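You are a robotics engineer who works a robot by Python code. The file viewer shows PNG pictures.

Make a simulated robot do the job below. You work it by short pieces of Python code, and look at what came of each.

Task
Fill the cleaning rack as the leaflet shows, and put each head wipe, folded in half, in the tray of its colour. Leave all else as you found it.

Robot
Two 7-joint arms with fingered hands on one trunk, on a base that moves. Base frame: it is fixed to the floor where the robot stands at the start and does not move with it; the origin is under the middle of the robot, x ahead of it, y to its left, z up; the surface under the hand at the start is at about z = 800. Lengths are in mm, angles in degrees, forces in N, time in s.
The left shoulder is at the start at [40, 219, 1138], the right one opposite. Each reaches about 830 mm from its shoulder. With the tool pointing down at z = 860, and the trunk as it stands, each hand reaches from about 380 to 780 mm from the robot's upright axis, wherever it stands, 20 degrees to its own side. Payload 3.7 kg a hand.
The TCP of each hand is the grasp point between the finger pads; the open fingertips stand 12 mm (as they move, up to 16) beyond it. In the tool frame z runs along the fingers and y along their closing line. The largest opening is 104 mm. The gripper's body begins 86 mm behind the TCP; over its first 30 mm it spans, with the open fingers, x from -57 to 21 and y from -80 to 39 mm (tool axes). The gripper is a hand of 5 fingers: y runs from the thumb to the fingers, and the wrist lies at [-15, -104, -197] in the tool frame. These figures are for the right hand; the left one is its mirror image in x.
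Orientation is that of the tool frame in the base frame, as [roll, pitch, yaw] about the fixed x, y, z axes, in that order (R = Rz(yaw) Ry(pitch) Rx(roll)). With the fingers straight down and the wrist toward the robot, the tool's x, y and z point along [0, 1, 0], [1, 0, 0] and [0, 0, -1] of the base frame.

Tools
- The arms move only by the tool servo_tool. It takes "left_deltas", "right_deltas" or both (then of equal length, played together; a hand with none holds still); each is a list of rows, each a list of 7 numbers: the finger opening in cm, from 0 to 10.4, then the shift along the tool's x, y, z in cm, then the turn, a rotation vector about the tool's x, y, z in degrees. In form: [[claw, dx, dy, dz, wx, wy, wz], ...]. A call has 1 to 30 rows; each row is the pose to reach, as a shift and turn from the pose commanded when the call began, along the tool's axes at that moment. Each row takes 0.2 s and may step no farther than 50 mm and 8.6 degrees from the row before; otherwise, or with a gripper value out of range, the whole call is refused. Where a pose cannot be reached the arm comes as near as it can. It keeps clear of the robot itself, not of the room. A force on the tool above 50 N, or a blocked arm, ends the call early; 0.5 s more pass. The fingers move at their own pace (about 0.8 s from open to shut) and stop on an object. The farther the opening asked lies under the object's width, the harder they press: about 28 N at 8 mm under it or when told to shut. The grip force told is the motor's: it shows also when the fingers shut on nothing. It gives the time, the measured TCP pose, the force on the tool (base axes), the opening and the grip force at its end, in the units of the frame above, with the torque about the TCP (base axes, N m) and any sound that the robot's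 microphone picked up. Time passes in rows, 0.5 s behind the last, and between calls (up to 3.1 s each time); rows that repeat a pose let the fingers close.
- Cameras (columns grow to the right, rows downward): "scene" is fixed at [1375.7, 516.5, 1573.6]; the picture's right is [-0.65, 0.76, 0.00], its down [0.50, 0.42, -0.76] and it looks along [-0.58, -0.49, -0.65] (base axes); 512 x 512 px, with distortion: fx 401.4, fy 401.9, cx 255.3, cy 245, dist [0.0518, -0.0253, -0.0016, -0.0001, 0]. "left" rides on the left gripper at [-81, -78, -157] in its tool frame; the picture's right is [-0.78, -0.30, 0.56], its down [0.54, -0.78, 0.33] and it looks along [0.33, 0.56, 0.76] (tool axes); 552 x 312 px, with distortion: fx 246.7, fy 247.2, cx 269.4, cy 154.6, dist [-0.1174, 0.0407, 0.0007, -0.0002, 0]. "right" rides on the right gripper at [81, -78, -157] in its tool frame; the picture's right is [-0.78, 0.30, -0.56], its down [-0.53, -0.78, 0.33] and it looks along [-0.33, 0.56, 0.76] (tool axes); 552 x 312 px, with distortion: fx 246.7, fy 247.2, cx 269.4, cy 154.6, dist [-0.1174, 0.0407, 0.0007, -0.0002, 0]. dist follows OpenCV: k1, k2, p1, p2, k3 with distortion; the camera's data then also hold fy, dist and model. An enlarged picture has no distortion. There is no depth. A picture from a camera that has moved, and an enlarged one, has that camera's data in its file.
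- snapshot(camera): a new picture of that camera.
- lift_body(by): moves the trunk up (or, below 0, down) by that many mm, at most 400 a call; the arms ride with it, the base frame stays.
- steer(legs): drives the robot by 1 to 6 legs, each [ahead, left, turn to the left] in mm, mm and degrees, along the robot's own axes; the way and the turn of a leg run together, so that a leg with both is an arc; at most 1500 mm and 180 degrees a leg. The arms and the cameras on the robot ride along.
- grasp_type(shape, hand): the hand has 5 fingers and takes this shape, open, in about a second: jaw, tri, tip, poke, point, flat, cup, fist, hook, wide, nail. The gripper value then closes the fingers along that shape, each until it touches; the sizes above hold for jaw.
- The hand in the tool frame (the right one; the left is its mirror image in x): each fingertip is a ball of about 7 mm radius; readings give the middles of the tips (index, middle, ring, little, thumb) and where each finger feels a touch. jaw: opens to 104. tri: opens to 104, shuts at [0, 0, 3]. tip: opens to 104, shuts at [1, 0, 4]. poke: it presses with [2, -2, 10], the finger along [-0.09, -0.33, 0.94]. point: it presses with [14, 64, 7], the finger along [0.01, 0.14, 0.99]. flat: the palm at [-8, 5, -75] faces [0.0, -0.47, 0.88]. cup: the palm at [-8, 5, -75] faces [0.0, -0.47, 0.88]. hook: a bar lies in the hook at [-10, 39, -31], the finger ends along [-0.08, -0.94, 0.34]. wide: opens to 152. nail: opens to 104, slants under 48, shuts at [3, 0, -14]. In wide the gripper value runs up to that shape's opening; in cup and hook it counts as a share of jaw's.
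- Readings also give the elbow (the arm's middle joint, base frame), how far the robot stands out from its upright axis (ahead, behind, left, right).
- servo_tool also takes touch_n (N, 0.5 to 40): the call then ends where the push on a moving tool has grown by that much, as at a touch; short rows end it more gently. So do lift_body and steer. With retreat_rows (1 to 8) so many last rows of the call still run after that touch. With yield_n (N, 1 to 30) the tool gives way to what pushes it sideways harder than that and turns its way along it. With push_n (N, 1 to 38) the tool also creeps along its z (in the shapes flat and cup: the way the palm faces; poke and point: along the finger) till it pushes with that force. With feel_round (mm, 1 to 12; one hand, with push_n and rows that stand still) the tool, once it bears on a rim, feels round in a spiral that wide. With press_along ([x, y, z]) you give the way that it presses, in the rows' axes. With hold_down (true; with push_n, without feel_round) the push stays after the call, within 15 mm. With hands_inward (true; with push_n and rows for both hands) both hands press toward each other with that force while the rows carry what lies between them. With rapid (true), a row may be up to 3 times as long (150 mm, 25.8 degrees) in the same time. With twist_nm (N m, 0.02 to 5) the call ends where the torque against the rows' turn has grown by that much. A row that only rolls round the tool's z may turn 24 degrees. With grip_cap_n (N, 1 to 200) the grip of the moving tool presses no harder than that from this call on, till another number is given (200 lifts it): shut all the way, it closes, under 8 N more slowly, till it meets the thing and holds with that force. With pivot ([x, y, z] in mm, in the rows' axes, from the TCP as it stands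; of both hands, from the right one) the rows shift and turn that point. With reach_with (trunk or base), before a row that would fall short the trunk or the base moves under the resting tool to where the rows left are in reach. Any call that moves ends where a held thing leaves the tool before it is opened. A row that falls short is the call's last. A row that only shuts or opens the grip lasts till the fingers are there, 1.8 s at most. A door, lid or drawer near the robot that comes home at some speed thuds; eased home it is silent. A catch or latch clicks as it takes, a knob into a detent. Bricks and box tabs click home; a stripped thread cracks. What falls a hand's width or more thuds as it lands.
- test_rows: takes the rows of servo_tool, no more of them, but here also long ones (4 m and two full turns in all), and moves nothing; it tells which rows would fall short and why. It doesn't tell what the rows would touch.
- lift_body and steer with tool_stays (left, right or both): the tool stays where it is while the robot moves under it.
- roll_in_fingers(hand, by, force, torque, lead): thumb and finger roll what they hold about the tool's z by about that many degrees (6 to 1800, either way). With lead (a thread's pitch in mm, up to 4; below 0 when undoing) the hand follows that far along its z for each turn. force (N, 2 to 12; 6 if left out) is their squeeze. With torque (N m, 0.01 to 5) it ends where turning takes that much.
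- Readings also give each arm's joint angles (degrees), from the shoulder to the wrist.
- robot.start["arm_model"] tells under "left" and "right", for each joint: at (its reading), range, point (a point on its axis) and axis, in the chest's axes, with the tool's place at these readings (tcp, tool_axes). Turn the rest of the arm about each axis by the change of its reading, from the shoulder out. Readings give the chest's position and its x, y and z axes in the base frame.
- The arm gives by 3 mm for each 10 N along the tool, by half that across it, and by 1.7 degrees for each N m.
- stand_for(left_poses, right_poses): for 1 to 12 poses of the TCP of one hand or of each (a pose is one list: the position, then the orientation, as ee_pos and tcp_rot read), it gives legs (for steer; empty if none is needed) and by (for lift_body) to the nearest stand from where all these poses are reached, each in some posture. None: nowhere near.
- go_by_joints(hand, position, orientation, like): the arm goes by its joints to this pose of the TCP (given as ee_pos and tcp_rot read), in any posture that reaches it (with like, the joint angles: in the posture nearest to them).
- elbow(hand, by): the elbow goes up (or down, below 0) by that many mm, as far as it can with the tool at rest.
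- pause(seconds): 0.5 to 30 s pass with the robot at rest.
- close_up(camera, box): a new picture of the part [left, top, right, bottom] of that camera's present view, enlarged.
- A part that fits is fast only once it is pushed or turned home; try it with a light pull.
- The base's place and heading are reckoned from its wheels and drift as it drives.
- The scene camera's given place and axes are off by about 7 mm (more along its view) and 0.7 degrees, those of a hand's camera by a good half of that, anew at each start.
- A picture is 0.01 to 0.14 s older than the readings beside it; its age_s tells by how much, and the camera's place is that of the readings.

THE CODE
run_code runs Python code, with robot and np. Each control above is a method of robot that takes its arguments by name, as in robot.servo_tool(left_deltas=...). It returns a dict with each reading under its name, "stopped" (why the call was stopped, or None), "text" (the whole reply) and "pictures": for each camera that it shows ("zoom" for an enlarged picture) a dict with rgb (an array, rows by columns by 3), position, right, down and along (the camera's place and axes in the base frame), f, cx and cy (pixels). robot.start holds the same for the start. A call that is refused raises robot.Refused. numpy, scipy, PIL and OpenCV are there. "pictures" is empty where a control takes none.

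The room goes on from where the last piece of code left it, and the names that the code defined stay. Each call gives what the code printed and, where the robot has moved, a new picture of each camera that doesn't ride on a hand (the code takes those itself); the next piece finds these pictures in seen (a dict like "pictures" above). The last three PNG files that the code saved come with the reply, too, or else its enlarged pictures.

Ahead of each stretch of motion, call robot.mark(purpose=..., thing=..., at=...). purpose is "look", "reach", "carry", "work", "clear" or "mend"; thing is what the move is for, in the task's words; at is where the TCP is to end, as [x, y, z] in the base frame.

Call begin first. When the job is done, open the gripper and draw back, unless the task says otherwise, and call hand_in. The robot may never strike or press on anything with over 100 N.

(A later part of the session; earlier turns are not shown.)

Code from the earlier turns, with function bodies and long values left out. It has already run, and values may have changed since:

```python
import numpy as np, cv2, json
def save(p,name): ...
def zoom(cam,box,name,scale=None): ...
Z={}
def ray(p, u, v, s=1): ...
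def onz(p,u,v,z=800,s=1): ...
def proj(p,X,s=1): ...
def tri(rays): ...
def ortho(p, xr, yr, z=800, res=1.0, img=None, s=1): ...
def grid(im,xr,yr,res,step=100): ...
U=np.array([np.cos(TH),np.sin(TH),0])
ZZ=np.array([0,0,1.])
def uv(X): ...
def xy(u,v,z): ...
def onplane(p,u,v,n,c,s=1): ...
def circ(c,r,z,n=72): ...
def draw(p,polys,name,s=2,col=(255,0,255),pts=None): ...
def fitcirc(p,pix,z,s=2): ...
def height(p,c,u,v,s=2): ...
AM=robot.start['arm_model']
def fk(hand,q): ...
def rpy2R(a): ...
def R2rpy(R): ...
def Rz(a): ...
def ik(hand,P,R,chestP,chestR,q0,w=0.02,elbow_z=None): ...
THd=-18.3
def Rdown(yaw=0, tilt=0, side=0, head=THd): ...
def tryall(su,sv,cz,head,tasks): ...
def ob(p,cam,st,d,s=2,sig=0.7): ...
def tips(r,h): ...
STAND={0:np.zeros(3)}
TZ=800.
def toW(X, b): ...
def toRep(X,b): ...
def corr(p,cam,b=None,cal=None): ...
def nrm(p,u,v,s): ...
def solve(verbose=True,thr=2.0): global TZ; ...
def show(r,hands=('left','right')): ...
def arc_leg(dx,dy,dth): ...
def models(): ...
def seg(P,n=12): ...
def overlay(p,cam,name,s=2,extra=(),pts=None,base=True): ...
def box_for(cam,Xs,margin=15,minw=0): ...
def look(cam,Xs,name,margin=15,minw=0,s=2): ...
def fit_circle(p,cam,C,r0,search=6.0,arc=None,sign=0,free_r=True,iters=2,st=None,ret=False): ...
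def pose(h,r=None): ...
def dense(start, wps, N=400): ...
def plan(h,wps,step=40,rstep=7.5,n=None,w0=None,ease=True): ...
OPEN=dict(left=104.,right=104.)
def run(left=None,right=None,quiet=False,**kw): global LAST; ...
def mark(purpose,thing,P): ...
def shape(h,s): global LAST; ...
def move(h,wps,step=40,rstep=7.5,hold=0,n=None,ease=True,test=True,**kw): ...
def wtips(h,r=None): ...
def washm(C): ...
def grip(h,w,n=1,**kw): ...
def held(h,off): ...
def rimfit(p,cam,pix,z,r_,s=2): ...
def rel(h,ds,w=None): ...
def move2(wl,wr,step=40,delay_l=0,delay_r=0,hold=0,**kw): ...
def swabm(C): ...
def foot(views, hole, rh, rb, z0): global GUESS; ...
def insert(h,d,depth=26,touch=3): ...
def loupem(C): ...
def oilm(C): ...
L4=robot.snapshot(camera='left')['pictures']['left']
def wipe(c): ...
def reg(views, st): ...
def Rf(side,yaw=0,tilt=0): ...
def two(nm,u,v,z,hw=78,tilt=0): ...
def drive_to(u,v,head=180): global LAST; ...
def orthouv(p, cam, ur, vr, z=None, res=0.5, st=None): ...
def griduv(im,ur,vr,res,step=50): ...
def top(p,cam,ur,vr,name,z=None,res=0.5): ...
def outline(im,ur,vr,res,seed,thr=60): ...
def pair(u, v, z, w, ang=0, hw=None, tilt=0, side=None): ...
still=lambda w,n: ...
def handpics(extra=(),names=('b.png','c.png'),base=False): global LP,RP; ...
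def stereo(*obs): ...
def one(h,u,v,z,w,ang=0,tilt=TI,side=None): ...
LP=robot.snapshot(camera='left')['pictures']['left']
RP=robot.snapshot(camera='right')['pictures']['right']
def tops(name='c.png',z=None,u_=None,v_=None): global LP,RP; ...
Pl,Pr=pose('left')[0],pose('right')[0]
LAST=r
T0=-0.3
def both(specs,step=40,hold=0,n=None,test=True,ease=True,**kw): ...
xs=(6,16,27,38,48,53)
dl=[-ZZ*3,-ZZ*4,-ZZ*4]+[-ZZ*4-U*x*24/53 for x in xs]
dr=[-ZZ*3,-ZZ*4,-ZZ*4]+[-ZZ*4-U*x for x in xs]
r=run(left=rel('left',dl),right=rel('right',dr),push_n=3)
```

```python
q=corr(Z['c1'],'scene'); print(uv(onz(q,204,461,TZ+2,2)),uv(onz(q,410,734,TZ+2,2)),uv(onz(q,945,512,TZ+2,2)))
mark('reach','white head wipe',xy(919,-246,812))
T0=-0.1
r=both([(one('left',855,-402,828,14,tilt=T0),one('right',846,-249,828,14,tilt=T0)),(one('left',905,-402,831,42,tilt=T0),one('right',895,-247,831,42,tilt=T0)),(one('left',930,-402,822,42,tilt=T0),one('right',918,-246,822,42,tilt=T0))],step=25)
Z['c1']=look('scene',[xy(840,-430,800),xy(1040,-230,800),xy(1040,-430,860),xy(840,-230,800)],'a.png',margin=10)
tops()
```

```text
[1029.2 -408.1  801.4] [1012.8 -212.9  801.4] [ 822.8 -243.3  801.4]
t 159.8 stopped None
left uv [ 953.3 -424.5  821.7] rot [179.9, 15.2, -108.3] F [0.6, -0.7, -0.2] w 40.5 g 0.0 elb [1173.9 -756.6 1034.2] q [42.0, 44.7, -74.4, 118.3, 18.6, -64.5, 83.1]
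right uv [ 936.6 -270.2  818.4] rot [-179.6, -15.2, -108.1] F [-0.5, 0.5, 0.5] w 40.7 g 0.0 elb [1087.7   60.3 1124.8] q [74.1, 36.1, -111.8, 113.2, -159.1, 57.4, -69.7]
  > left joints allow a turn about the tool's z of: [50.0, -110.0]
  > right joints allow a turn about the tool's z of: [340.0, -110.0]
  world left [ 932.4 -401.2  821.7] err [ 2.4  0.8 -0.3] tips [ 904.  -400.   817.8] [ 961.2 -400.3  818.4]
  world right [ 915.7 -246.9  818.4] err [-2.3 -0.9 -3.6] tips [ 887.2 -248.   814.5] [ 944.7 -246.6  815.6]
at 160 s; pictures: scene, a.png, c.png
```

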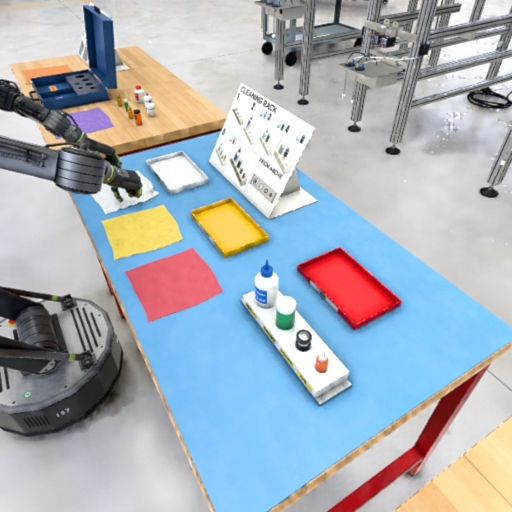

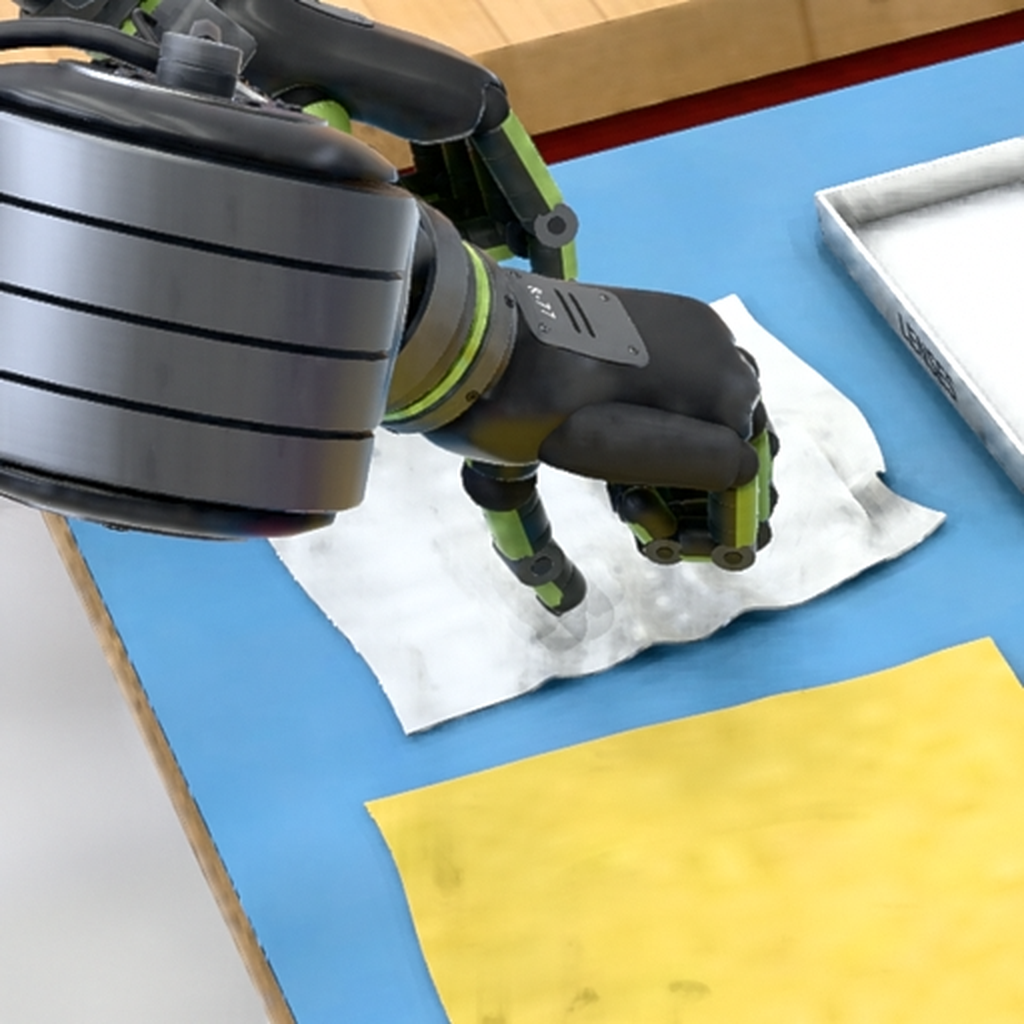

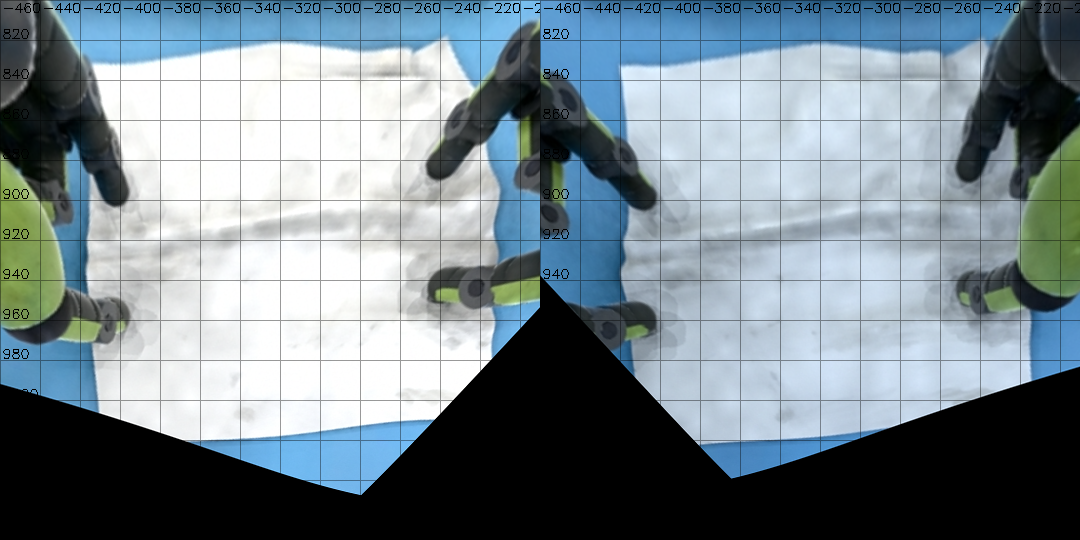

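```python
mark('work','white head wipe',xy(895,-237,812))
r=both([(one('left',928,-394.5,816,42,ang=4,tilt=T0),one('right',916,-235.5,816,42,ang=4,tilt=T0))],n=2,ease=False)
seq=[(42,0)]*3+[(42,2.5),(36,5.5),(30,8.5),(24,11.5),(18,14.5),(12,15.5)]
rows=[[w/10,0,y/10,0.2,0,0,0] for w,y in seq]
r=run(left=rows,right=rows,push_n=5)
for h in('left','right'): print(h,uv(pose(h)[0]),'tips',uv(wtips(h)[0]),uv(wtips(h)[4]),r[h+'_wrist_torque'])
def pinchpics():
    Pl,Pr=pose('left')[0],pose('right')[0]
    Z['q1']=look('right',[Pl+U*30,Pl-U*30,Pl+ZZ*30,Pl-ZZ*20],'a.png',margin=25)
    Z['q2']=look('left',[Pr+U*30,Pr-U*30,Pr+ZZ*30,Pr-ZZ*20],'b.png',margin=25)
    Z['c2']=look('scene',[Pr+U*40,Pr-U*40],'c.png',margin=5)
pinchpics()
```

```text
t 160.7 stopped None
left uv [ 949.3 -418.7  815.1] rot [179.9, 14.7, -104.2] F [0.8, 0.0, 0.7] w 40.8 g 0.0 elb [1174.7 -747.5 1023.5] q [41.0, 41.8, -74.0, 117.0, 15.8, -68.3, 86.3]
right uv [ 936.9 -258.6  816.3] rot [179.4, -15.0, -104.1] F [-0.4, 0.1, 1.0] w 40.7 g 0.0 elb [1092.7   76.  1132. ] q [74.6, 38.7, -113.0, 113.4, -160.4, 52.9, -72.8]
  > left joints allow a turn about the tool's z of: [60.0, -100.0]
  > right joints allow a turn about the tool's z of: [340.0, -100.0]
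  world left [ 928.3 -395.4  815.1] err [ 0.3 -0.9 -0.9] tips [ 899.9 -396.2  811.2] [ 957.  -392.5  811.8]
  world right [ 916.  -235.3  816.3] err [-0.   0.2  0.3] tips [ 887.6 -238.3  812.9] [ 944.8 -233.2  813. ]
t 162.9 stopped stopped in row 9 (left hand): the held thing left the tool; the commanded pose is now the measured one
left uv [ 935.  -418.1  809.1] rot [-180.0, 14.7, -104.2] F [-0.7, -0.1, 0.4] w 11.5 g 16.0 elb [1168.7 -740.1 1018.1] q [41.4, 40.5, -73.6, 113.6, 16.6, -66.4, 85.0]
right uv [ 924.4 -261.8  809.8] rot [179.4, -15.1, -104.2] F [1.1, -0.8, 2.4] w 11.7 g 13.2 elb [1087.7   68.2 1127.3] q [74.3, 37.4, -112.7, 109.9, -159.5, 50.8, -73.7]
  > left joints allow a turn about the tool's z of: [360.0, -110.0]
  > right joints allow a turn about the tool's z of: [340.0, -100.0]
  > stopped in row 9 (left hand): the held thing left the tool; the commanded pose is now the measured one
left [ 914.  -394.8  809.1] tips [ 908.4 -392.6  808.2] [ 917.7 -393.4  809.7] [-0.03, 0.0, 0.01]
right [ 903.5 -238.5  809.8] tips [ 898.4 -241.5  809.6] [ 908.5 -238.4  809.6] [0.05, -0.04, -0.01]
at 163 s; pictures: scene, a.png, b.png, c.png
```

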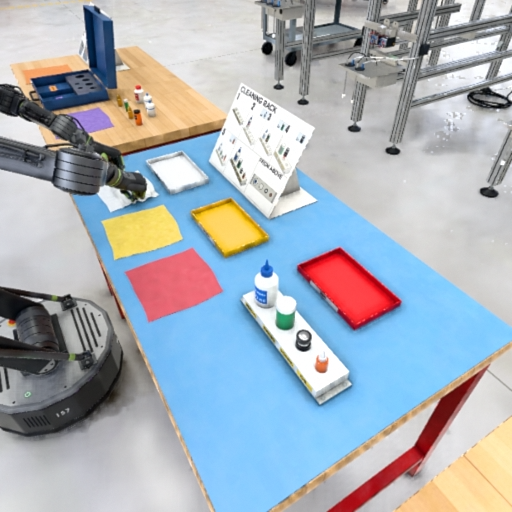

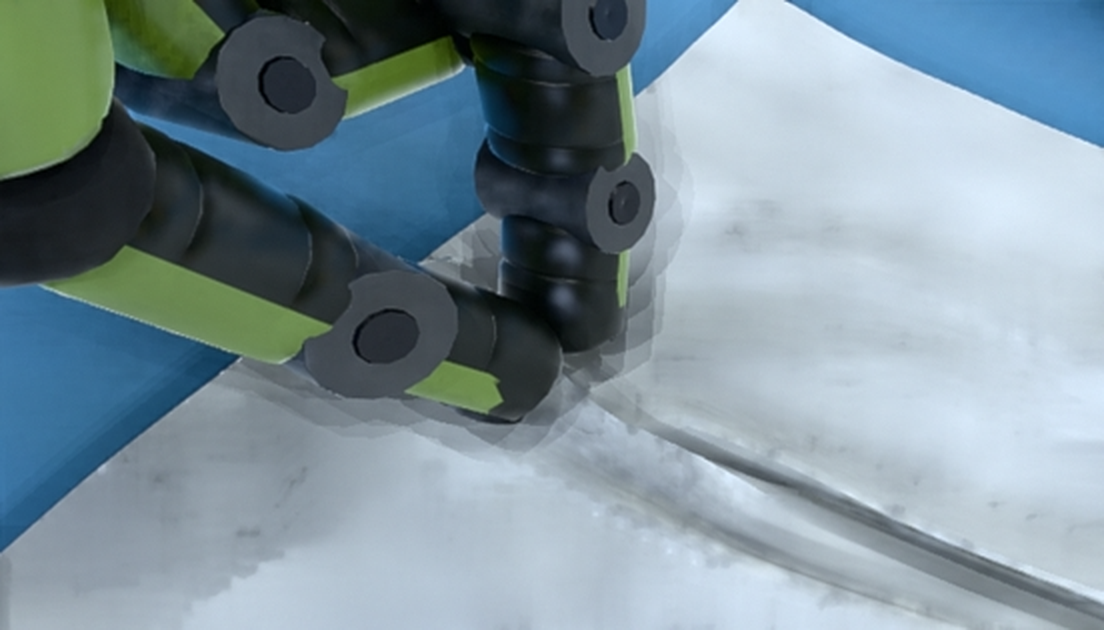

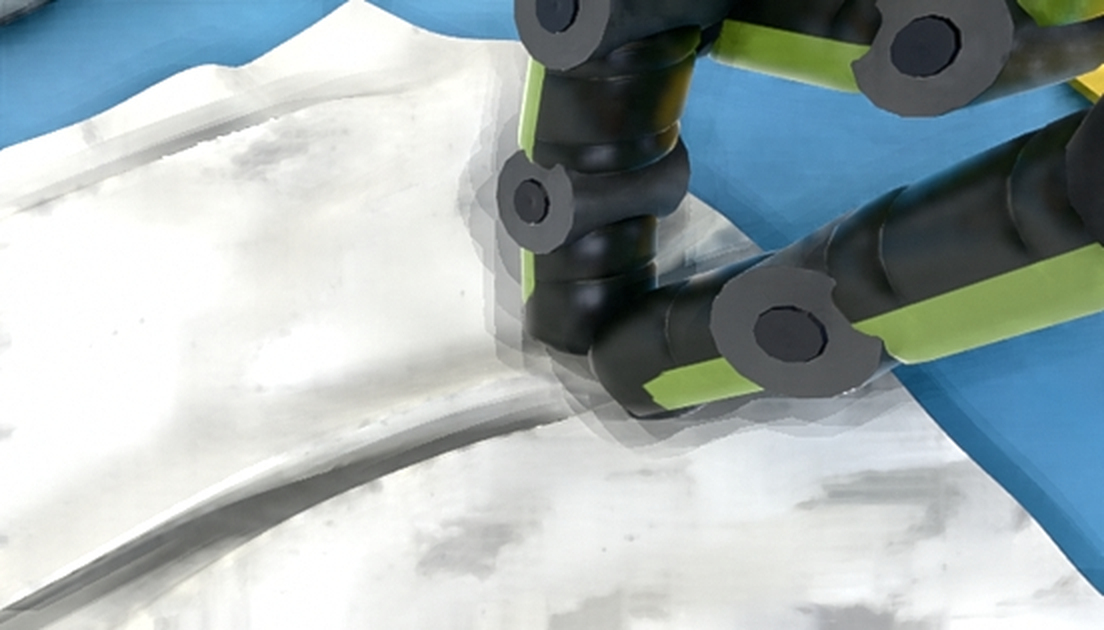

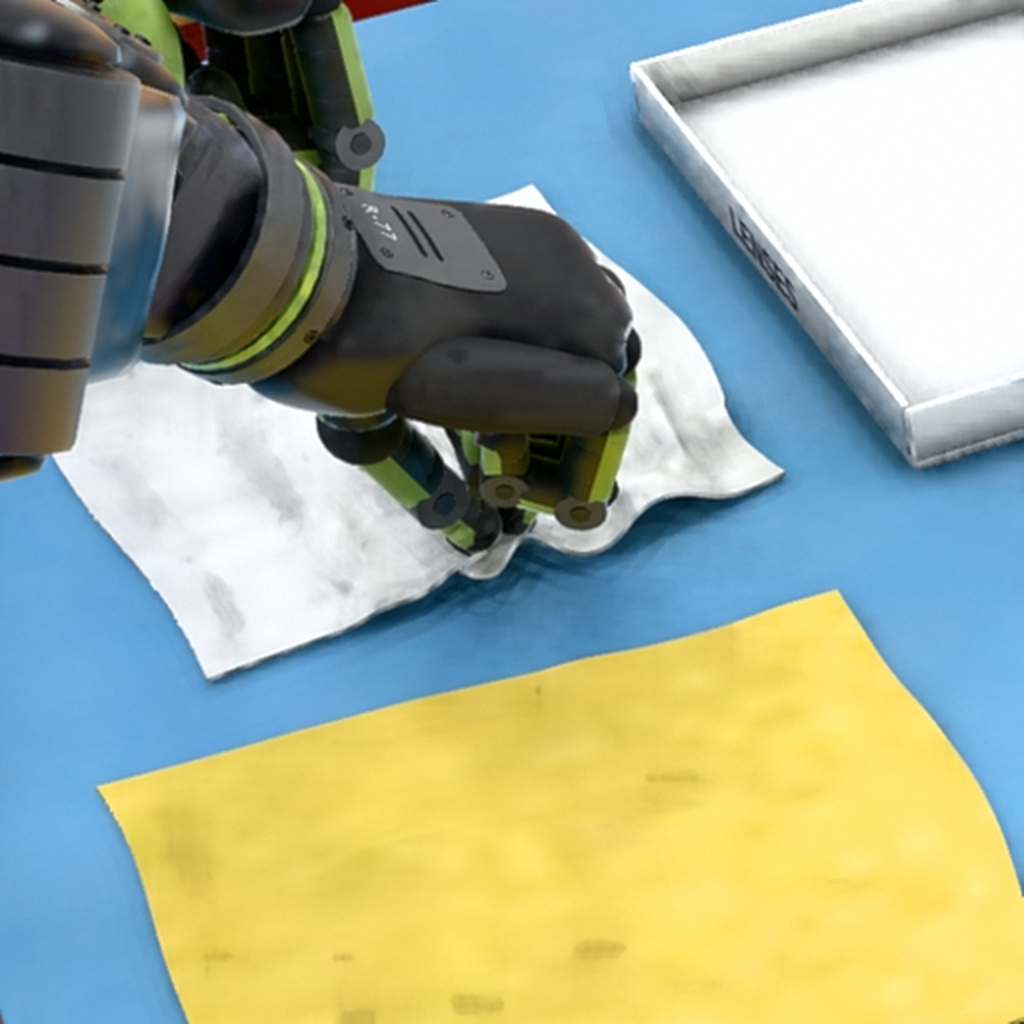

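```python
q=corr(Z['c2'],'scene'); print('near right',uv(onz(q,212,678,TZ+2,2)),'far right',uv(onz(q,785,471,TZ+2,2)),'far left',uv(onz(q,531,186,TZ+2,2)))
tops('a.png')
q=corr(Z['e'],'scene'); print('table edge top',[uv(onz(q,*w,TZ,2)) for w in [(2,186),(170,560),(383,1020)]])
q=corr(L4,'left',np.array([-17.16,26.48,0.15])); print('edge from hand',[uv(onz(q,*w,TZ,2)) for w in [(843,212),(970,133),(1100,53)]], 'underside',[uv(onplane(q,*w,U,1079,2)) for w in [(845,233),(1100,77)]])
q0={h:np.array(LAST[h+'_joint angles']) for h in AM}
def Rp(h,tilt,side=15,ang=0): return Rf(-side if h=='left' else side,ang,tilt)
print(uv(Rp('left',85)[:,2]),uv(Rp('left',85)[:,1]))
def two2(nm,u,v,z,tilt,side=15,hw=78): return [(nm,'left',(u,v-hw,z),Rp('left',tilt,side)),(nm,'right',(u,v+hw,z),Rp('right',tilt,side))]
for st in [(1560,-320,1050),(1650,-320,1050),(1650,-320,1150)]:
    print(st); tryall(*st,THd+180,two2('edge',1092,-320,800,80,25)+two2('up',1000,-320,1000,50,25))
for st in [(1450,-320,1050)]:
    print(st); tryall(*st,THd+180,two2('A',770,-325,990,40,20)+two2('B',670,-325,890,40,20)+two2('end',760,-325,835,40,20))
```

```text
near right [ 995.4 -216.4  801.4] far right [ 828.1 -229.3  801.4] far left [ 837.5 -419.2  801.4]
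table edge top [array([1078.1, -415. ,  799.4]), array([1082. ,  -42.9,  799.4]), array([1083.1,  269.4,  799.4])]
edge from hand [array([1079. , -557. ,  799.4]), array([1079.4, -425.8,  799.4]), array([1077.9, -321.3,  799.4])] underside [array([1079. , -558.2,  754.1]), array([1079. , -308.7,  759.2])]
[-1.   0.3 -0.1] [-0.1  0.   1. ]
(1560, -320, 1050)
edge     left err 0.0 0.0 [  48.    42.  -104.9  104.2  -87.4  -78.4  136.4] elbow [1340.8 -737.3  881. ] wrist [1279.9 -494.9  727.1]
edge     right err 7.5 7.5 [  -5.1   21.3  -24.3  102.8 -163.   -28.4 -171. ] elbow [1530.1    6.3  751.6] wrist [1267.1 -121.4  727.6]
up       left err 0.0 0.0 [ 59.2  44.5 -57.7 123.    2.2 -53.1  81.2] elbow [1312.2 -749.6  938.6] wrist [1199.2 -495.  1030.8]
up       right err 1.6 1.7 [  28.7   -2.1   -6.2  122.5 -163.    62.1 -171. ] elbow [1352.4 -114.5  782.6] wrist [1196.  -137.5 1029.8]
(1650, -320, 1050)
edge     left err 0.0 0.0 [  56.5   35.3 -106.3   88.2  -81.4  -74.4  147.6] elbow [1390.  -706.9  897.6] wrist [1279.9 -494.9  727.1]
edge     right err 3.5 4.0 [   9.7   16.5  -26.1   87.  -163.   -28.9 -171. ] elbow [1542.6  -19.2  751.6] wrist [1273.  -132.3  726.8]
up       left err 0.0 0.0 [ 65.1  37.6 -60.  101.8   5.  -40.2  78.2] elbow [1370.5 -719.1  950. ] wrist [1199.2 -495.  1030.8]
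up       right err 0.1 0.2 [  41.     8.6  -16.   101.8 -163.    48.3 -158.5] elbow [1391.2  -58.9  826.5] wrist [1198.9 -144.3 1030.9]
(1650, -320, 1150)
edge     left err 0.0 0.0 [  52.8   21.9 -120.2   63.4  -77.6  -86.8  161.4] elbow [1378.7 -641.7  961.3] wrist [1280.  -494.9  727.1]
edge     right err 2.7 3.1 [  13.7   12.6  -32.    61.5 -163.   -50.  -171. ] elbow [1521.7  -42.3  851.8] wrist [1274.4 -136.5  725. ]
up       left err 0.0 0.0 [ 50.9  35.2 -57.7  97.5 -13.5 -32.4  86.3] elbow [1396.7 -708.1  989.6] wrist [1199.2 -495.  1030.8]
up       right err 0.0 0.0 [  29.3    7.7  -15.6   97.5 -163.    33.7 -164.2] elbow [1440.9  -64.1  885.7] wrist [1199.1 -144.9 1030.8]
(1450, -320, 1050)
A        left err 0.0 0.0 [ 73.   33.7 -63.6  92.8  20.4 -46.5  69.1] elbow [1147.7 -700.1  979.7] wrist [ 965.8 -484.6 1060.9]
A        right err 0.0 0.0 [  97.7   35.3  -99.3   92.4 -162.9   40.2  -79.7] elbow [1144.3   66.3 1084.2] wrist [ 965.8 -165.4 1060.9]
B        left err 0.0 0.0 [ 72.4  20.2 -71.8  56.4  13.6 -20.7  73.2] elbow [1120.3 -630.7  965.1] wrist [ 865.9 -484.6  960.9]
B        right err 0.1 0.1 [  66.2   16.   -56.8   55.8 -163.    23.1 -124.6] elbow [1124.6  -29.5  936.6] wrist [ 865.7 -165.2  961.1]
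end      left err 0.0 0.0 [ 56.4  30.3 -64.8  83.5  -4.  -32.7  82.6] elbow [1171.7 -683.4  901.5] wrist [ 955.8 -484.6  905.9]
end      right err 1.5 2.0 [  33.8    1.7  -12.6   82.3 -163.    36.  -171. ] elbow [1219.1  -95.7  798.5] wrist [ 952.5 -156.9  904.6]
at 163 s; pictures: a.png
```

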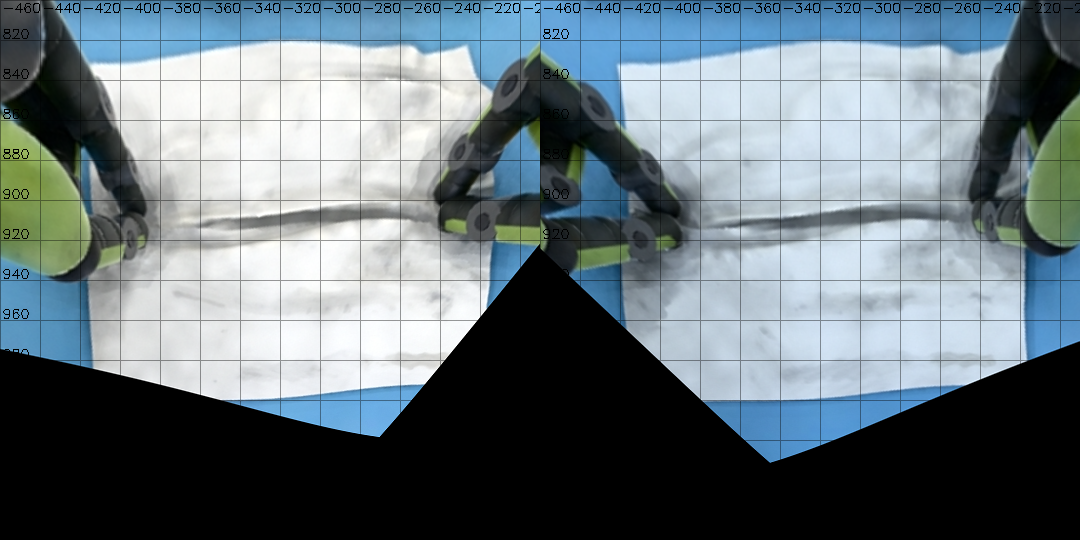

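```python
def Rq(h,pitch,yaw=20,ang=0): return Rf(0,ang+(-yaw if h=='left' else yaw),pitch)
def two3(nm,u,v,z,pitch,yaw=20,hw=76): return [(nm,'left',(u,v-hw,z),Rq('left',pitch,yaw))]
q0['left']=np.array([50,40,-74,100,10,-60,85.]); q0['right']=q0['left'].copy()
def seqik(su,sv,cz,tasks):
    cp=xy(su,sv,cz); cR=Rz(THd+180); q=dict(q0)
    for nm,h,P,R in tasks:
        q[h],e,er,pts=ik(h,xy(*P),R,cp,cR,q[h]); print(f'{nm:7s}',h,'err',round(e,1),round(er,1),q[h],'elbow',uv(pts[3]),'wrist',uv(pts[5]))
T=two3('str0',960,-320,812,15)+two3('str1',1062,-320,812,15)+two3('pre',1125,-320,800,50)+two3('edge',1084,-320,802,50)+two3('up',980,-320,960,50)+two3('A',778,-325,1000,50)+two3('B',672,-325,895,50)+two3('end',760,-325,833,20)
for st in [(1470,-320,1205),(1470,-320,1100),(1500,-320,1050)]:
    print(st); seqik(*st,T)
```

```text
(1470, -320, 1205)
str0    left err 0.0 0.0 [ 51.4  37.7 -84.8 102.5   7.1 -49.5  70. ] elbow [1225.3 -717.4 1043.3] wrist [1097.6 -462.1  975.5]
str1    left err 0.0 0.0 [ 42.3  43.5 -86.6 120.9  -5.3 -61.5  76. ] elbow [1267.1 -743.1 1026.4] wrist [1199.6 -462.1  975.5]
pre     left err 0.0 0.0 [  29.3   42.9 -105.9  111.1  -74.5  -73.7  115.6] elbow [1316.9 -741.2  989.2] wrist [1324.9 -484.7  846.8]
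edge    left err 0.0 0.0 [  33.2   42.3 -103.7  108.3  -70.6  -69.3  117.4] elbow [1300.3 -738.1  995.9] wrist [1283.9 -484.7  848.8]
up      left err 0.0 0.0 [ 56.5  48.  -95.7 123.2 -39.5 -60.3 102.1] elbow [1244.1 -761.8 1079.2] wrist [1179.9 -484.7 1006.8]
A       left err 0.0 0.0 [ 70.6  33.7 -90.1  82.9 -29.5 -32.  109. ] elbow [1172.7 -698.4 1115.1] wrist [ 977.9 -489.7 1046.8]
B       left err 11.4 3.6 [ 64.9   5.2 -90.   23.1 -89.5 -19.6 171. ] elbow [1144.3 -547.8 1071.7] wrist [ 886.1 -476.9  951.8]
end     left err 0.0 0.0 [  86.2    6.5 -146.    49.   -11.8  -10.9  148.5] elbow [1117.7 -564.  1168.8] wrist [ 910.5 -471.9  982.6]
(1470, -320, 1100)
str0    left err 0.0 0.0 [ 61.1  41.1 -80.  114.2  21.9 -60.4  63.4] elbow [1210.  -733.1  982.7] wrist [1097.6 -462.1  975.5]
str1    left err 0.0 0.0 [ 54.4  45.8 -82.2 134.2  11.4 -73.5  71.5] elbow [1239.1 -752.7  966.3] wrist [1199.6 -462.1  975.5]
pre     left err 0.0 0.0 [  34.5   49.9 -103.   133.   -65.1  -74.1  100. ] elbow [1311.4 -769.2  917.7] wrist [1324.9 -484.7  846.8]
edge    left err 0.0 0.0 [ 39.1  49.4 -99.9 129.5 -59.  -69.8 101.9] elbow [1295.  -767.3  927.2] wrist [1283.9 -484.7  848.8]
up      left err 0.0 0.0 [ 67.3  51.  -87.6 134.3 -17.9 -63.1  89.6] elbow [1233.4 -773.1 1018.8] wrist [1179.9 -484.7 1006.7]
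A       left err 0.0 0.0 [ 80.5  36.6 -86.2  89.9  -4.8 -33.2  88.7] elbow [1169.1 -712.1 1058.5] wrist [ 977.9 -489.7 1046.8]
B       left err 0.0 0.0 [ 62.6  11.4 -54.4  41.5 -25.3  -2.4  76.3] elbow [1148.  -586.2  966.9] wrist [ 871.9 -489.7  941.8]
end     left err 0.0 0.0 [ 68.3  22.1 -72.6  63.7  41.2 -36.5  32.9] elbow [1150.1 -640.6  995.7] wrist [ 910.5 -471.7  982.6]
(1500, -320, 1050)
str0    left err 0.0 0.0 [ 67.4  39.6 -76.5 110.7  31.6 -61.9  57.5] elbow [1223.5 -726.5  956.8] wrist [1097.6 -462.1  975.5]
str1    left err 0.0 0.0 [ 62.5  45.  -77.5 132.3  23.6 -74.6  67.6] elbow [1249.  -749.8  945.2] wrist [1199.6 -462.1  975.5]
pre     left err 0.0 0.0 [ 38.5  51.7 -95.1 139.1 -53.5 -70.9  93.2] elbow [1331.2 -775.8  883.8] wrist [1324.9 -484.7  846.8]
edge    left err 0.0 0.0 [ 43.1  51.  -92.  134.2 -47.3 -66.3  95.1] elbow [1315.4 -773.1  893.5] wrist [1283.9 -484.7  848.8]
up      left err 0.0 0.0 [ 72.5  49.8 -80.4 130.8  -4.9 -60.1  83.2] elbow [1251.6 -768.7  988.1] wrist [1179.9 -484.7 1006.7]
A       left err 0.0 0.0 [ 85.1  33.  -83.2  82.    8.1 -29.3  77.2] elbow [1186.5 -695.5 1030. ] wrist [ 977.9 -489.7 1046.8]
B       left err 0.0 0.0 [ 74.1   7.1 -65.7  27.    0.    2.8  63.1] elbow [1155.1 -560.4  972.5] wrist [ 872.  -489.7  941.8]
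end     left err 0.0 0.0 [ 75.1  18.2 -72.4  54.7  51.7 -37.5  23.5] elbow [1163.7 -620.   978.3] wrist [ 910.5 -471.7  982.6]
at 163 s; pictures: none, as the robot has not moved
```

```python
mark('mend','white head wipe',xy(960,-236,830))
r=both([(one('left',914,-395,826,24,ang=4),one('right',904,-238,826,24,ang=4)),((xy(900,-440,960),Rq('left',8),30),(xy(890,-160,990),Rf(8,5,0),30)),((xy(890,-470,1010),Rq('left',12),30),(xy(880,-90,1060),Rf(0,5,0),30))],step=40)
drive_to(1440,-318)
LAST=robot.lift_body(by=-75); show(LAST)
STAND[4]=STAND[3].copy(); ST=4
shape('left','tri'); shape('right','tri')
handpics([wipe('y')],base=True)
Z['c1']=look('scene',[xy(820,-430,800),xy(1080,-230,800),xy(1080,-430,800),xy(820,-230,800)],'a.png',margin=10)
```

```text
t 166.1 stopped None
left uv [ 909.7 -490.6 1010.1] rot [167.9, 0.4, -128.7] F [0.0, 0.7, -0.3] w 31.7 g 0.1 elb [1174.4 -814.4 1139.5] q [65.8, 59.6, -66.9, 129.1, 45.2, -65.4, 51.7]
right uv [ 902.5 -113.2 1058. ] rot [-179.9, 0.0, -103.3] F [0.3, 0.3, 0.0] w 27.9 g 0.1 elb [1171.1  151.2 1280.8] q [116.0, 58.6, -110.5, 120.3, -109.9, 64.9, -117.5]
  > left joints allow a turn about the tool's z of: [220.0, -110.0]
  > right joints allow a turn about the tool's z of: [320.0, -30.0]
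  world left [ 888.8 -467.3 1010.1] err [-1.2  2.7  0.1] tips [ 867.8 -459.7 1011.2] [ 907.9 -474.9 1001.7]
  world right [ 881.6  -89.9 1058. ] err [ 1.6  0.1 -2. ] tips [ 861.2  -91.7 1053.9] [ 904.5  -87.5 1054.7]
leg [-83.05943513546364, 11.508483753889761, 0.0]
t 167.8 stopped None
left uv [ 996.5 -503.2 1012.5] rot [167.8, 0.0, -128.4] F [0.6, -0.6, -0.6] w 31.7 g 0.1 elb [1261.2 -825.1 1138.2] q [65.8, 59.5, -66.9, 129.1, 44.8, -65.4, 51.7]
right uv [ 986.9 -125.8 1059.7] rot [180.0, -0.2, -103.1] F [-0.4, -0.3, -0.1] w 27.9 g 0.1 elb [1257.8  140.  1277.6] q [115.9, 58.7, -110.6, 120.2, -109.9, 64.8, -117.7]
chest [1443.6 -317.9 1203.6] [1285.7, -786.4, 161.7]
t 169.3 stopped None
left uv [ 995.2 -503.   937.1] rot [167.7, 0.0, -128.5] F [-0.7, -0.4, 0.1] w 31.7 g 0.1 elb [1260.3 -824.7 1067.3] q [66.1, 59.5, -66.9, 129.2, 45.0, -65.5, 51.7]
right uv [ 986.9 -124.5  985.7] rot [-179.9, -0.2, -103.1] F [-0.9, 0.0, -0.1] w 27.9 g 0.1 elb [1260.5  142.3 1202.8] q [116.1, 58.7, -110.3, 120.2, -109.6, 65.0, -117.8]
left tri 95.5 [[-7.8, 57.1, 2.6], [10.0, 53.1, 3.8], [25.7, -7.5, -54.8], [36.5, -7.6, -62.2], [0.5, -58.8, 1.2]]
right tri 95.6 [[8.1, 54.4, 4.2], [-10.5, 54.4, 3.8], [-25.5, -6.5, -55.3], [-35.6, -7.9, -61.5], [0.6, -58.9, 1.1]]
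at 174 s; pictures: scene, b.png, c.png, a.png
```

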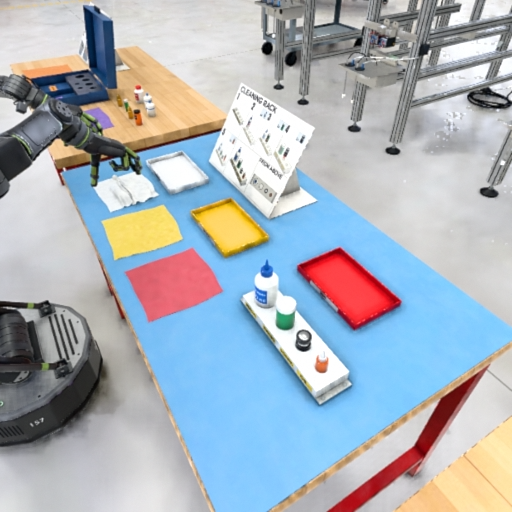

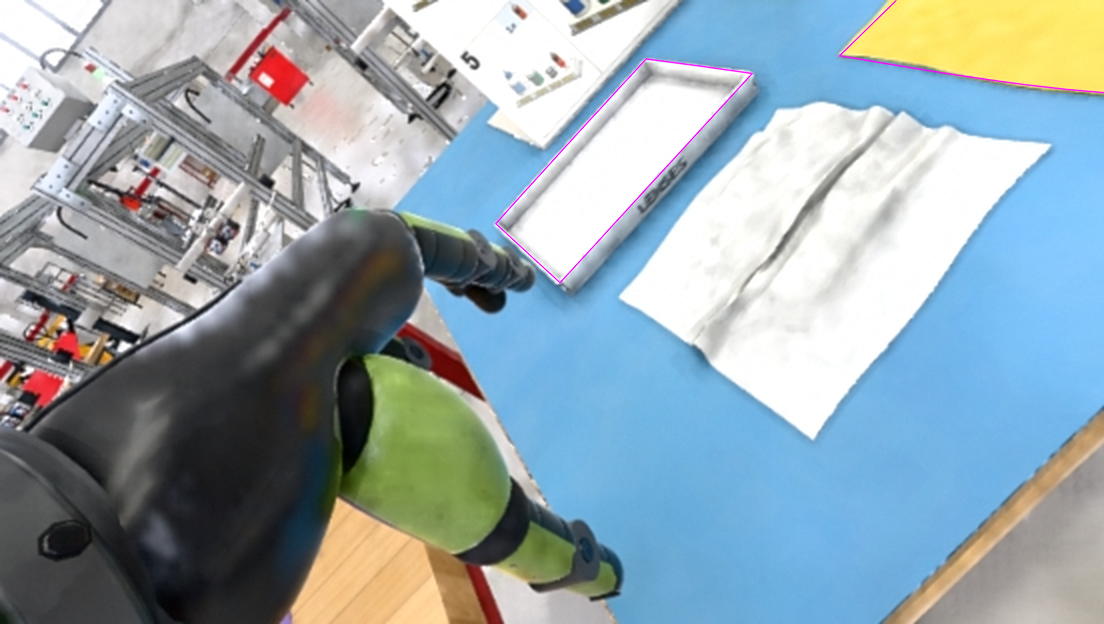

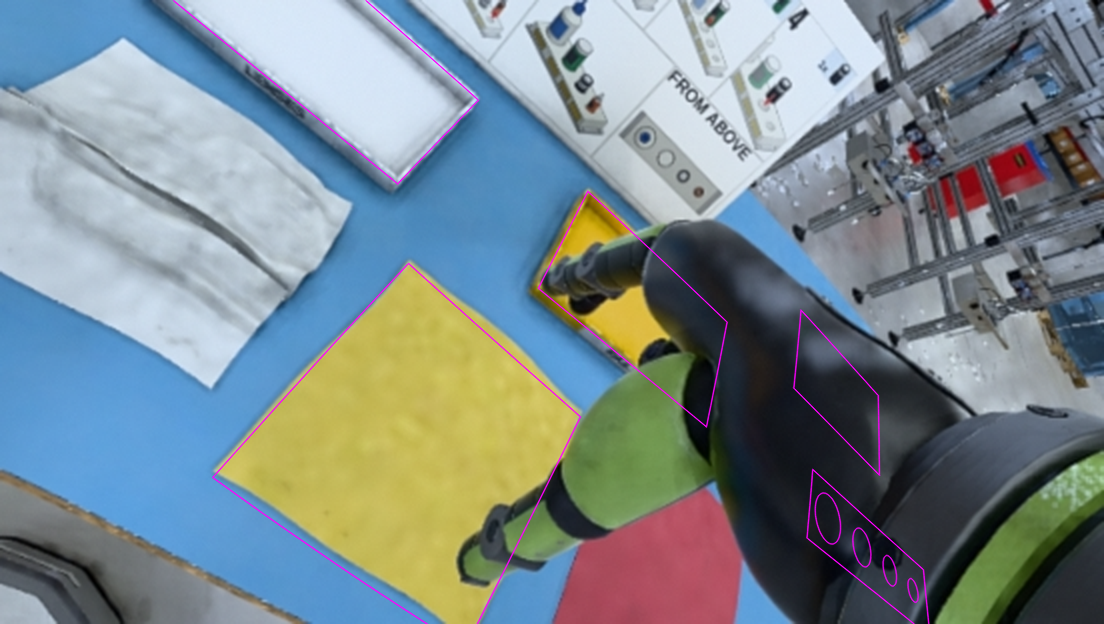

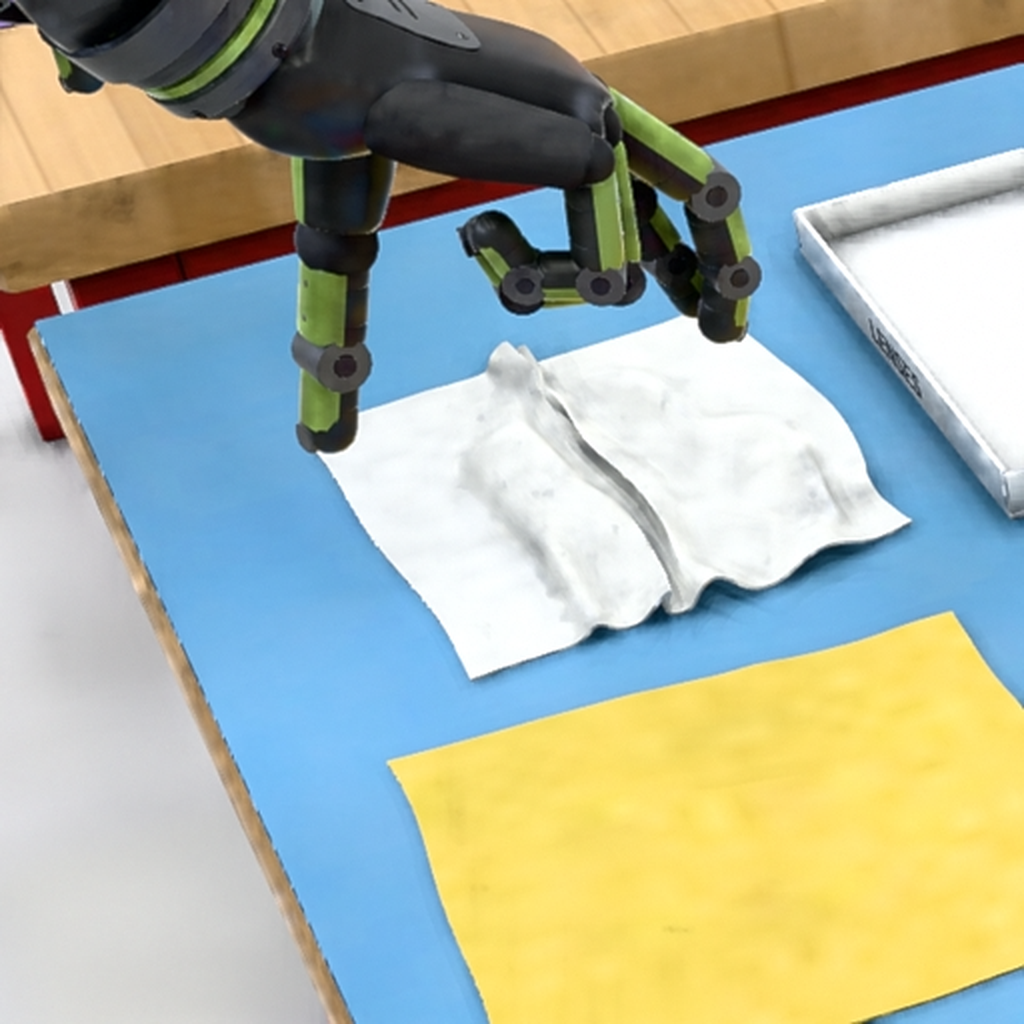

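```python
reg([(LP,'left',dict(wtNR=(496,224),wtNL=(645,58),wtFL=(753,73),wtFR=(561,284),yNR=(838,54))),(RP,'right',dict(wtNL=(479,98),wtFL=(396,184),yNR=(410,260),yFR=(214,472),ytNR=(586,189),yNL=(582,413)))],4)
def gp(p,cam,u,v,dz=2): return uv(onz(corr(p,cam,STAND[ST]),u,v,TZ+dz,2))
print('near left',gp(LP,'left',814,438),'near right',gp(LP,'left',1051,144),gp(RP,'right',212,388),'far left',gp(LP,'left',620,297),gp(RP,'right',124,38),'far right',gp(RP,'right',352,204))
print('table edge',[gp(LP,'left',*w,0) for w in [(884,622),(1000,506),(1103,405)]],[gp(RP,'right',*w,0) for w in [(0,470),(150,546),(300,622)]])
cp=toW(LAST['chest position'],STAND[ST]); print(uv(cp))
Pt=xy(960,-170,960); Rt=Rq('right',15)
q,e,er,pts=ik('right',Pt,Rt,cp,Rz(THd+180),np.array([70,50,-75,120,35,-65,60.])); print(q,e,er,uv(pts[3]))
b=STAND[ST]
LAST=robot.go_by_joints(hand='right',position=[float(a) for a in toRep(Pt,b)],orientation=[float(a) for a in R2rpy(Rz(-b[2])@Rt)],like=[float(a) for a in q]); show(LAST)
```

```text
stand 4 [-8.6  28.44 -0.35] res [1.14 1.18 1.69 1.56 0.67 1.34 1.83 1.84 2.78 1.37 1.31]
near left [1006.8 -412.9  801.4] near right [ 995.9 -216.6  801.4] [ 994.2 -217.7  801.4] far left [ 836.2 -418.9  801.4] [ 833.1 -421.4  801.4] far right [ 825.9 -229.7  801.4]
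table edge [array([1077.2, -454.3,  799.4]), array([1077.1, -387.8,  799.4]), array([1076.9, -331.7,  799.4])] [array([1077. , -267.4,  799.4]), array([1078.7, -189.8,  799.4]), array([1079.7,  -97.5,  799.4])]
[1443.1 -322.4 1129. ]
[ 73.6  58.2 -72.3 127.2  45.2 -63.8  54.3] 0.0017808455651856442 0.0010246627392467267 [1227.6  156.  1084. ]
t 180.8 stopped None
left uv [ 996.4 -503.1  935.3] rot [167.8, 0.0, -128.5] F [0.0, 0.3, 0.3] w 96.5 g 0.1 elb [1261.1 -825.  1062.5] q [66.2, 59.6, -66.9, 129.2, 45.2, -65.6, 51.6]
right uv [ 978.9 -191.5  959.5] rot [164.9, -0.2, -88.2] F [0.9, -0.5, 0.3] w 103.3 g 0.0 elb [1242.7  136.2 1078.4] q [72.5, 57.5, -70.3, 127.5, 45.3, -65.0, 54.0]
at 181 s; pictures: scene
```

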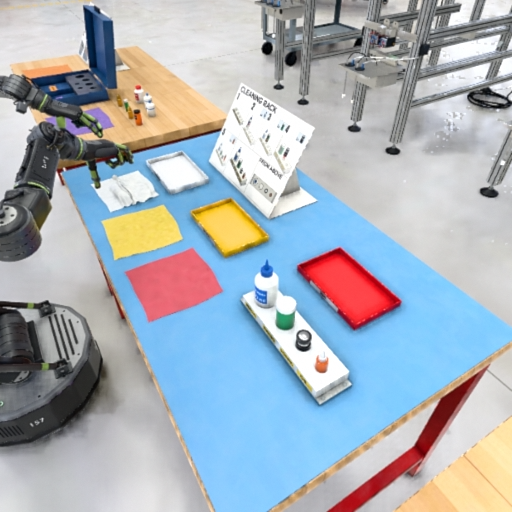

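```python
OPEN.update(left=LAST['left_width'],right=LAST['right_width'])
def thumb_at(h,u,v,z,w,pitch,yaw=20,ang=0):
    R=Rq(h,pitch,yaw,ang); return (xy(u,v,z)-R@np.array([0,-(w/2+7),3.]),R,w)
def stroke(pl,pr,el,er,dv=(0,0),via=None):
    # thumbs land at pl, pr (u,v) and drag to u = el, er
    mark('reach',THING,xy(*pr,813))
    sp=([] if via is None else via)+[(thumb_at('left',*pl,850,16,15),thumb_at('right',*pr,850,16,15)),(thumb_at('left',*pl,815,8,15),thumb_at('right',*pr,815,8,15))]
    both(sp,step=36)
    mark('work',THING,xy(er,pr[1]+dv[1],813))
    tl,tr=wtips('left')[4],wtips('right')[4]; print(uv(tl),uv(tr))
    Dl=xy(el,pl[1]+dv[0],0)-tl*[1,1,0]; Dr=xy(er,pr[1]+dv[1],0)-tr*[1,1,0]
    n=int(np.ceil(max(np.linalg.norm(Dl),np.linalg.norm(Dr))/13))+1; w=np.ones(n); w[0]=w[-1]=0.5; f=np.cumsum(w)/w.sum()
    zl,zr=tl[2]-809.5,tr[2]-809.5
    dl=[-ZZ*zl*0.7,-ZZ*zl,-ZZ*zl]+[-ZZ*zl+Dl*a for a in f]; dr=[-ZZ*zr*0.7,-ZZ*zr,-ZZ*zr]+[-ZZ*zr+Dr*a for a in f]
    a,b=rel('left',dl),rel('right',dr); t=robot.test_rows(left_deltas=a,right_deltas=b)['text']
    if not t.startswith('every row is in reach'): raise RuntimeError(t)
    r=run(left=a,right=b,push_n=3.5)
    for h in('left','right'): print(h,'thumb',uv(wtips(h)[4]))
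THING='white head wipe'
stroke((971,-386),(961,-246),1066,1066,dv=(-5,-5))
Z['c1']=look('scene',[xy(880,-430,800),xy(1120,-230,780),xy(1120,-430,800),xy(880,-230,800)],'a.png',margin=10)
handpics()
```

```text
t 183.7 stopped None
left uv [ 981.9 -406.8  820.5] rot [165.0, 0.0, -128.1] F [0.5, -0.3, -0.4] w 9.9 g 9.0 elb [1216.1 -747.9  977.5] q [53.1, 39.8, -76.7, 118.4, 14.8, -65.0, 64.0]
right uv [ 973.6 -271.9  821.3] rot [165.1, 0.2, -87.6] F [0.2, -0.9, -0.1] w 10.9 g 0.0 elb [1211.5   73.5  991.6] q [56.3, 40.8, -79.4, 117.0, 16.6, -62.3, 64.5]
  > left joints allow a turn about the tool's z of: [50.0, -60.0]
  > right joints allow a turn about the tool's z of: [70.0, -50.0]
  world left [ 960.9 -384.4  820.5] err [-0.8 -1.8 -0.2] tips [ 955.  -373.9  819.2] [ 968.7 -387.8  816.3]
  world right [ 953.5 -249.5  821.3] err [ 1.7 -0.2  0.6] tips [ 945.2 -261.5  820.5] [ 964.1 -245.7  815. ]
[ 968.7 -387.8  816.3] [ 964.1 -245.7  815. ]
t 186.6 stopped None
left uv [1072.8 -406.4  813. ] rot [164.0, 0.0, -128.0] F [-8.7, 3.0, 13.4] w 7.5 g 0.1 elb [1254.6 -761.2  952.8] q [42.8, 43.1, -78.5, 134.3, 1.6, -75.0, 69.2]
right uv [1068.1 -279.2  814.4] rot [164.1, 0.4, -87.8] F [-7.7, 3.6, 13.6] w 7.5 g 0.0 elb [1246.    79.9  960.1] q [46.1, 42.8, -81.0, 133.2, 2.8, -74.3, 70.2]
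  > left_touch: [-, -, -, -, [-2.6, -9.1, 11.9]]
  > right_touch: [-, -, -, -, [2.6, -8.9, 10.5]]
  > left joints allow a turn about the tool's z of: [70.0, -80.0]
  > right joints allow a turn about the tool's z of: [50.0, -70.0]
left thumb [1057.3 -386.1  809.3]
right thumb [1054.4 -255.1  810.1]
at 187 s; pictures: scene, a.png, b.png, c.png
```

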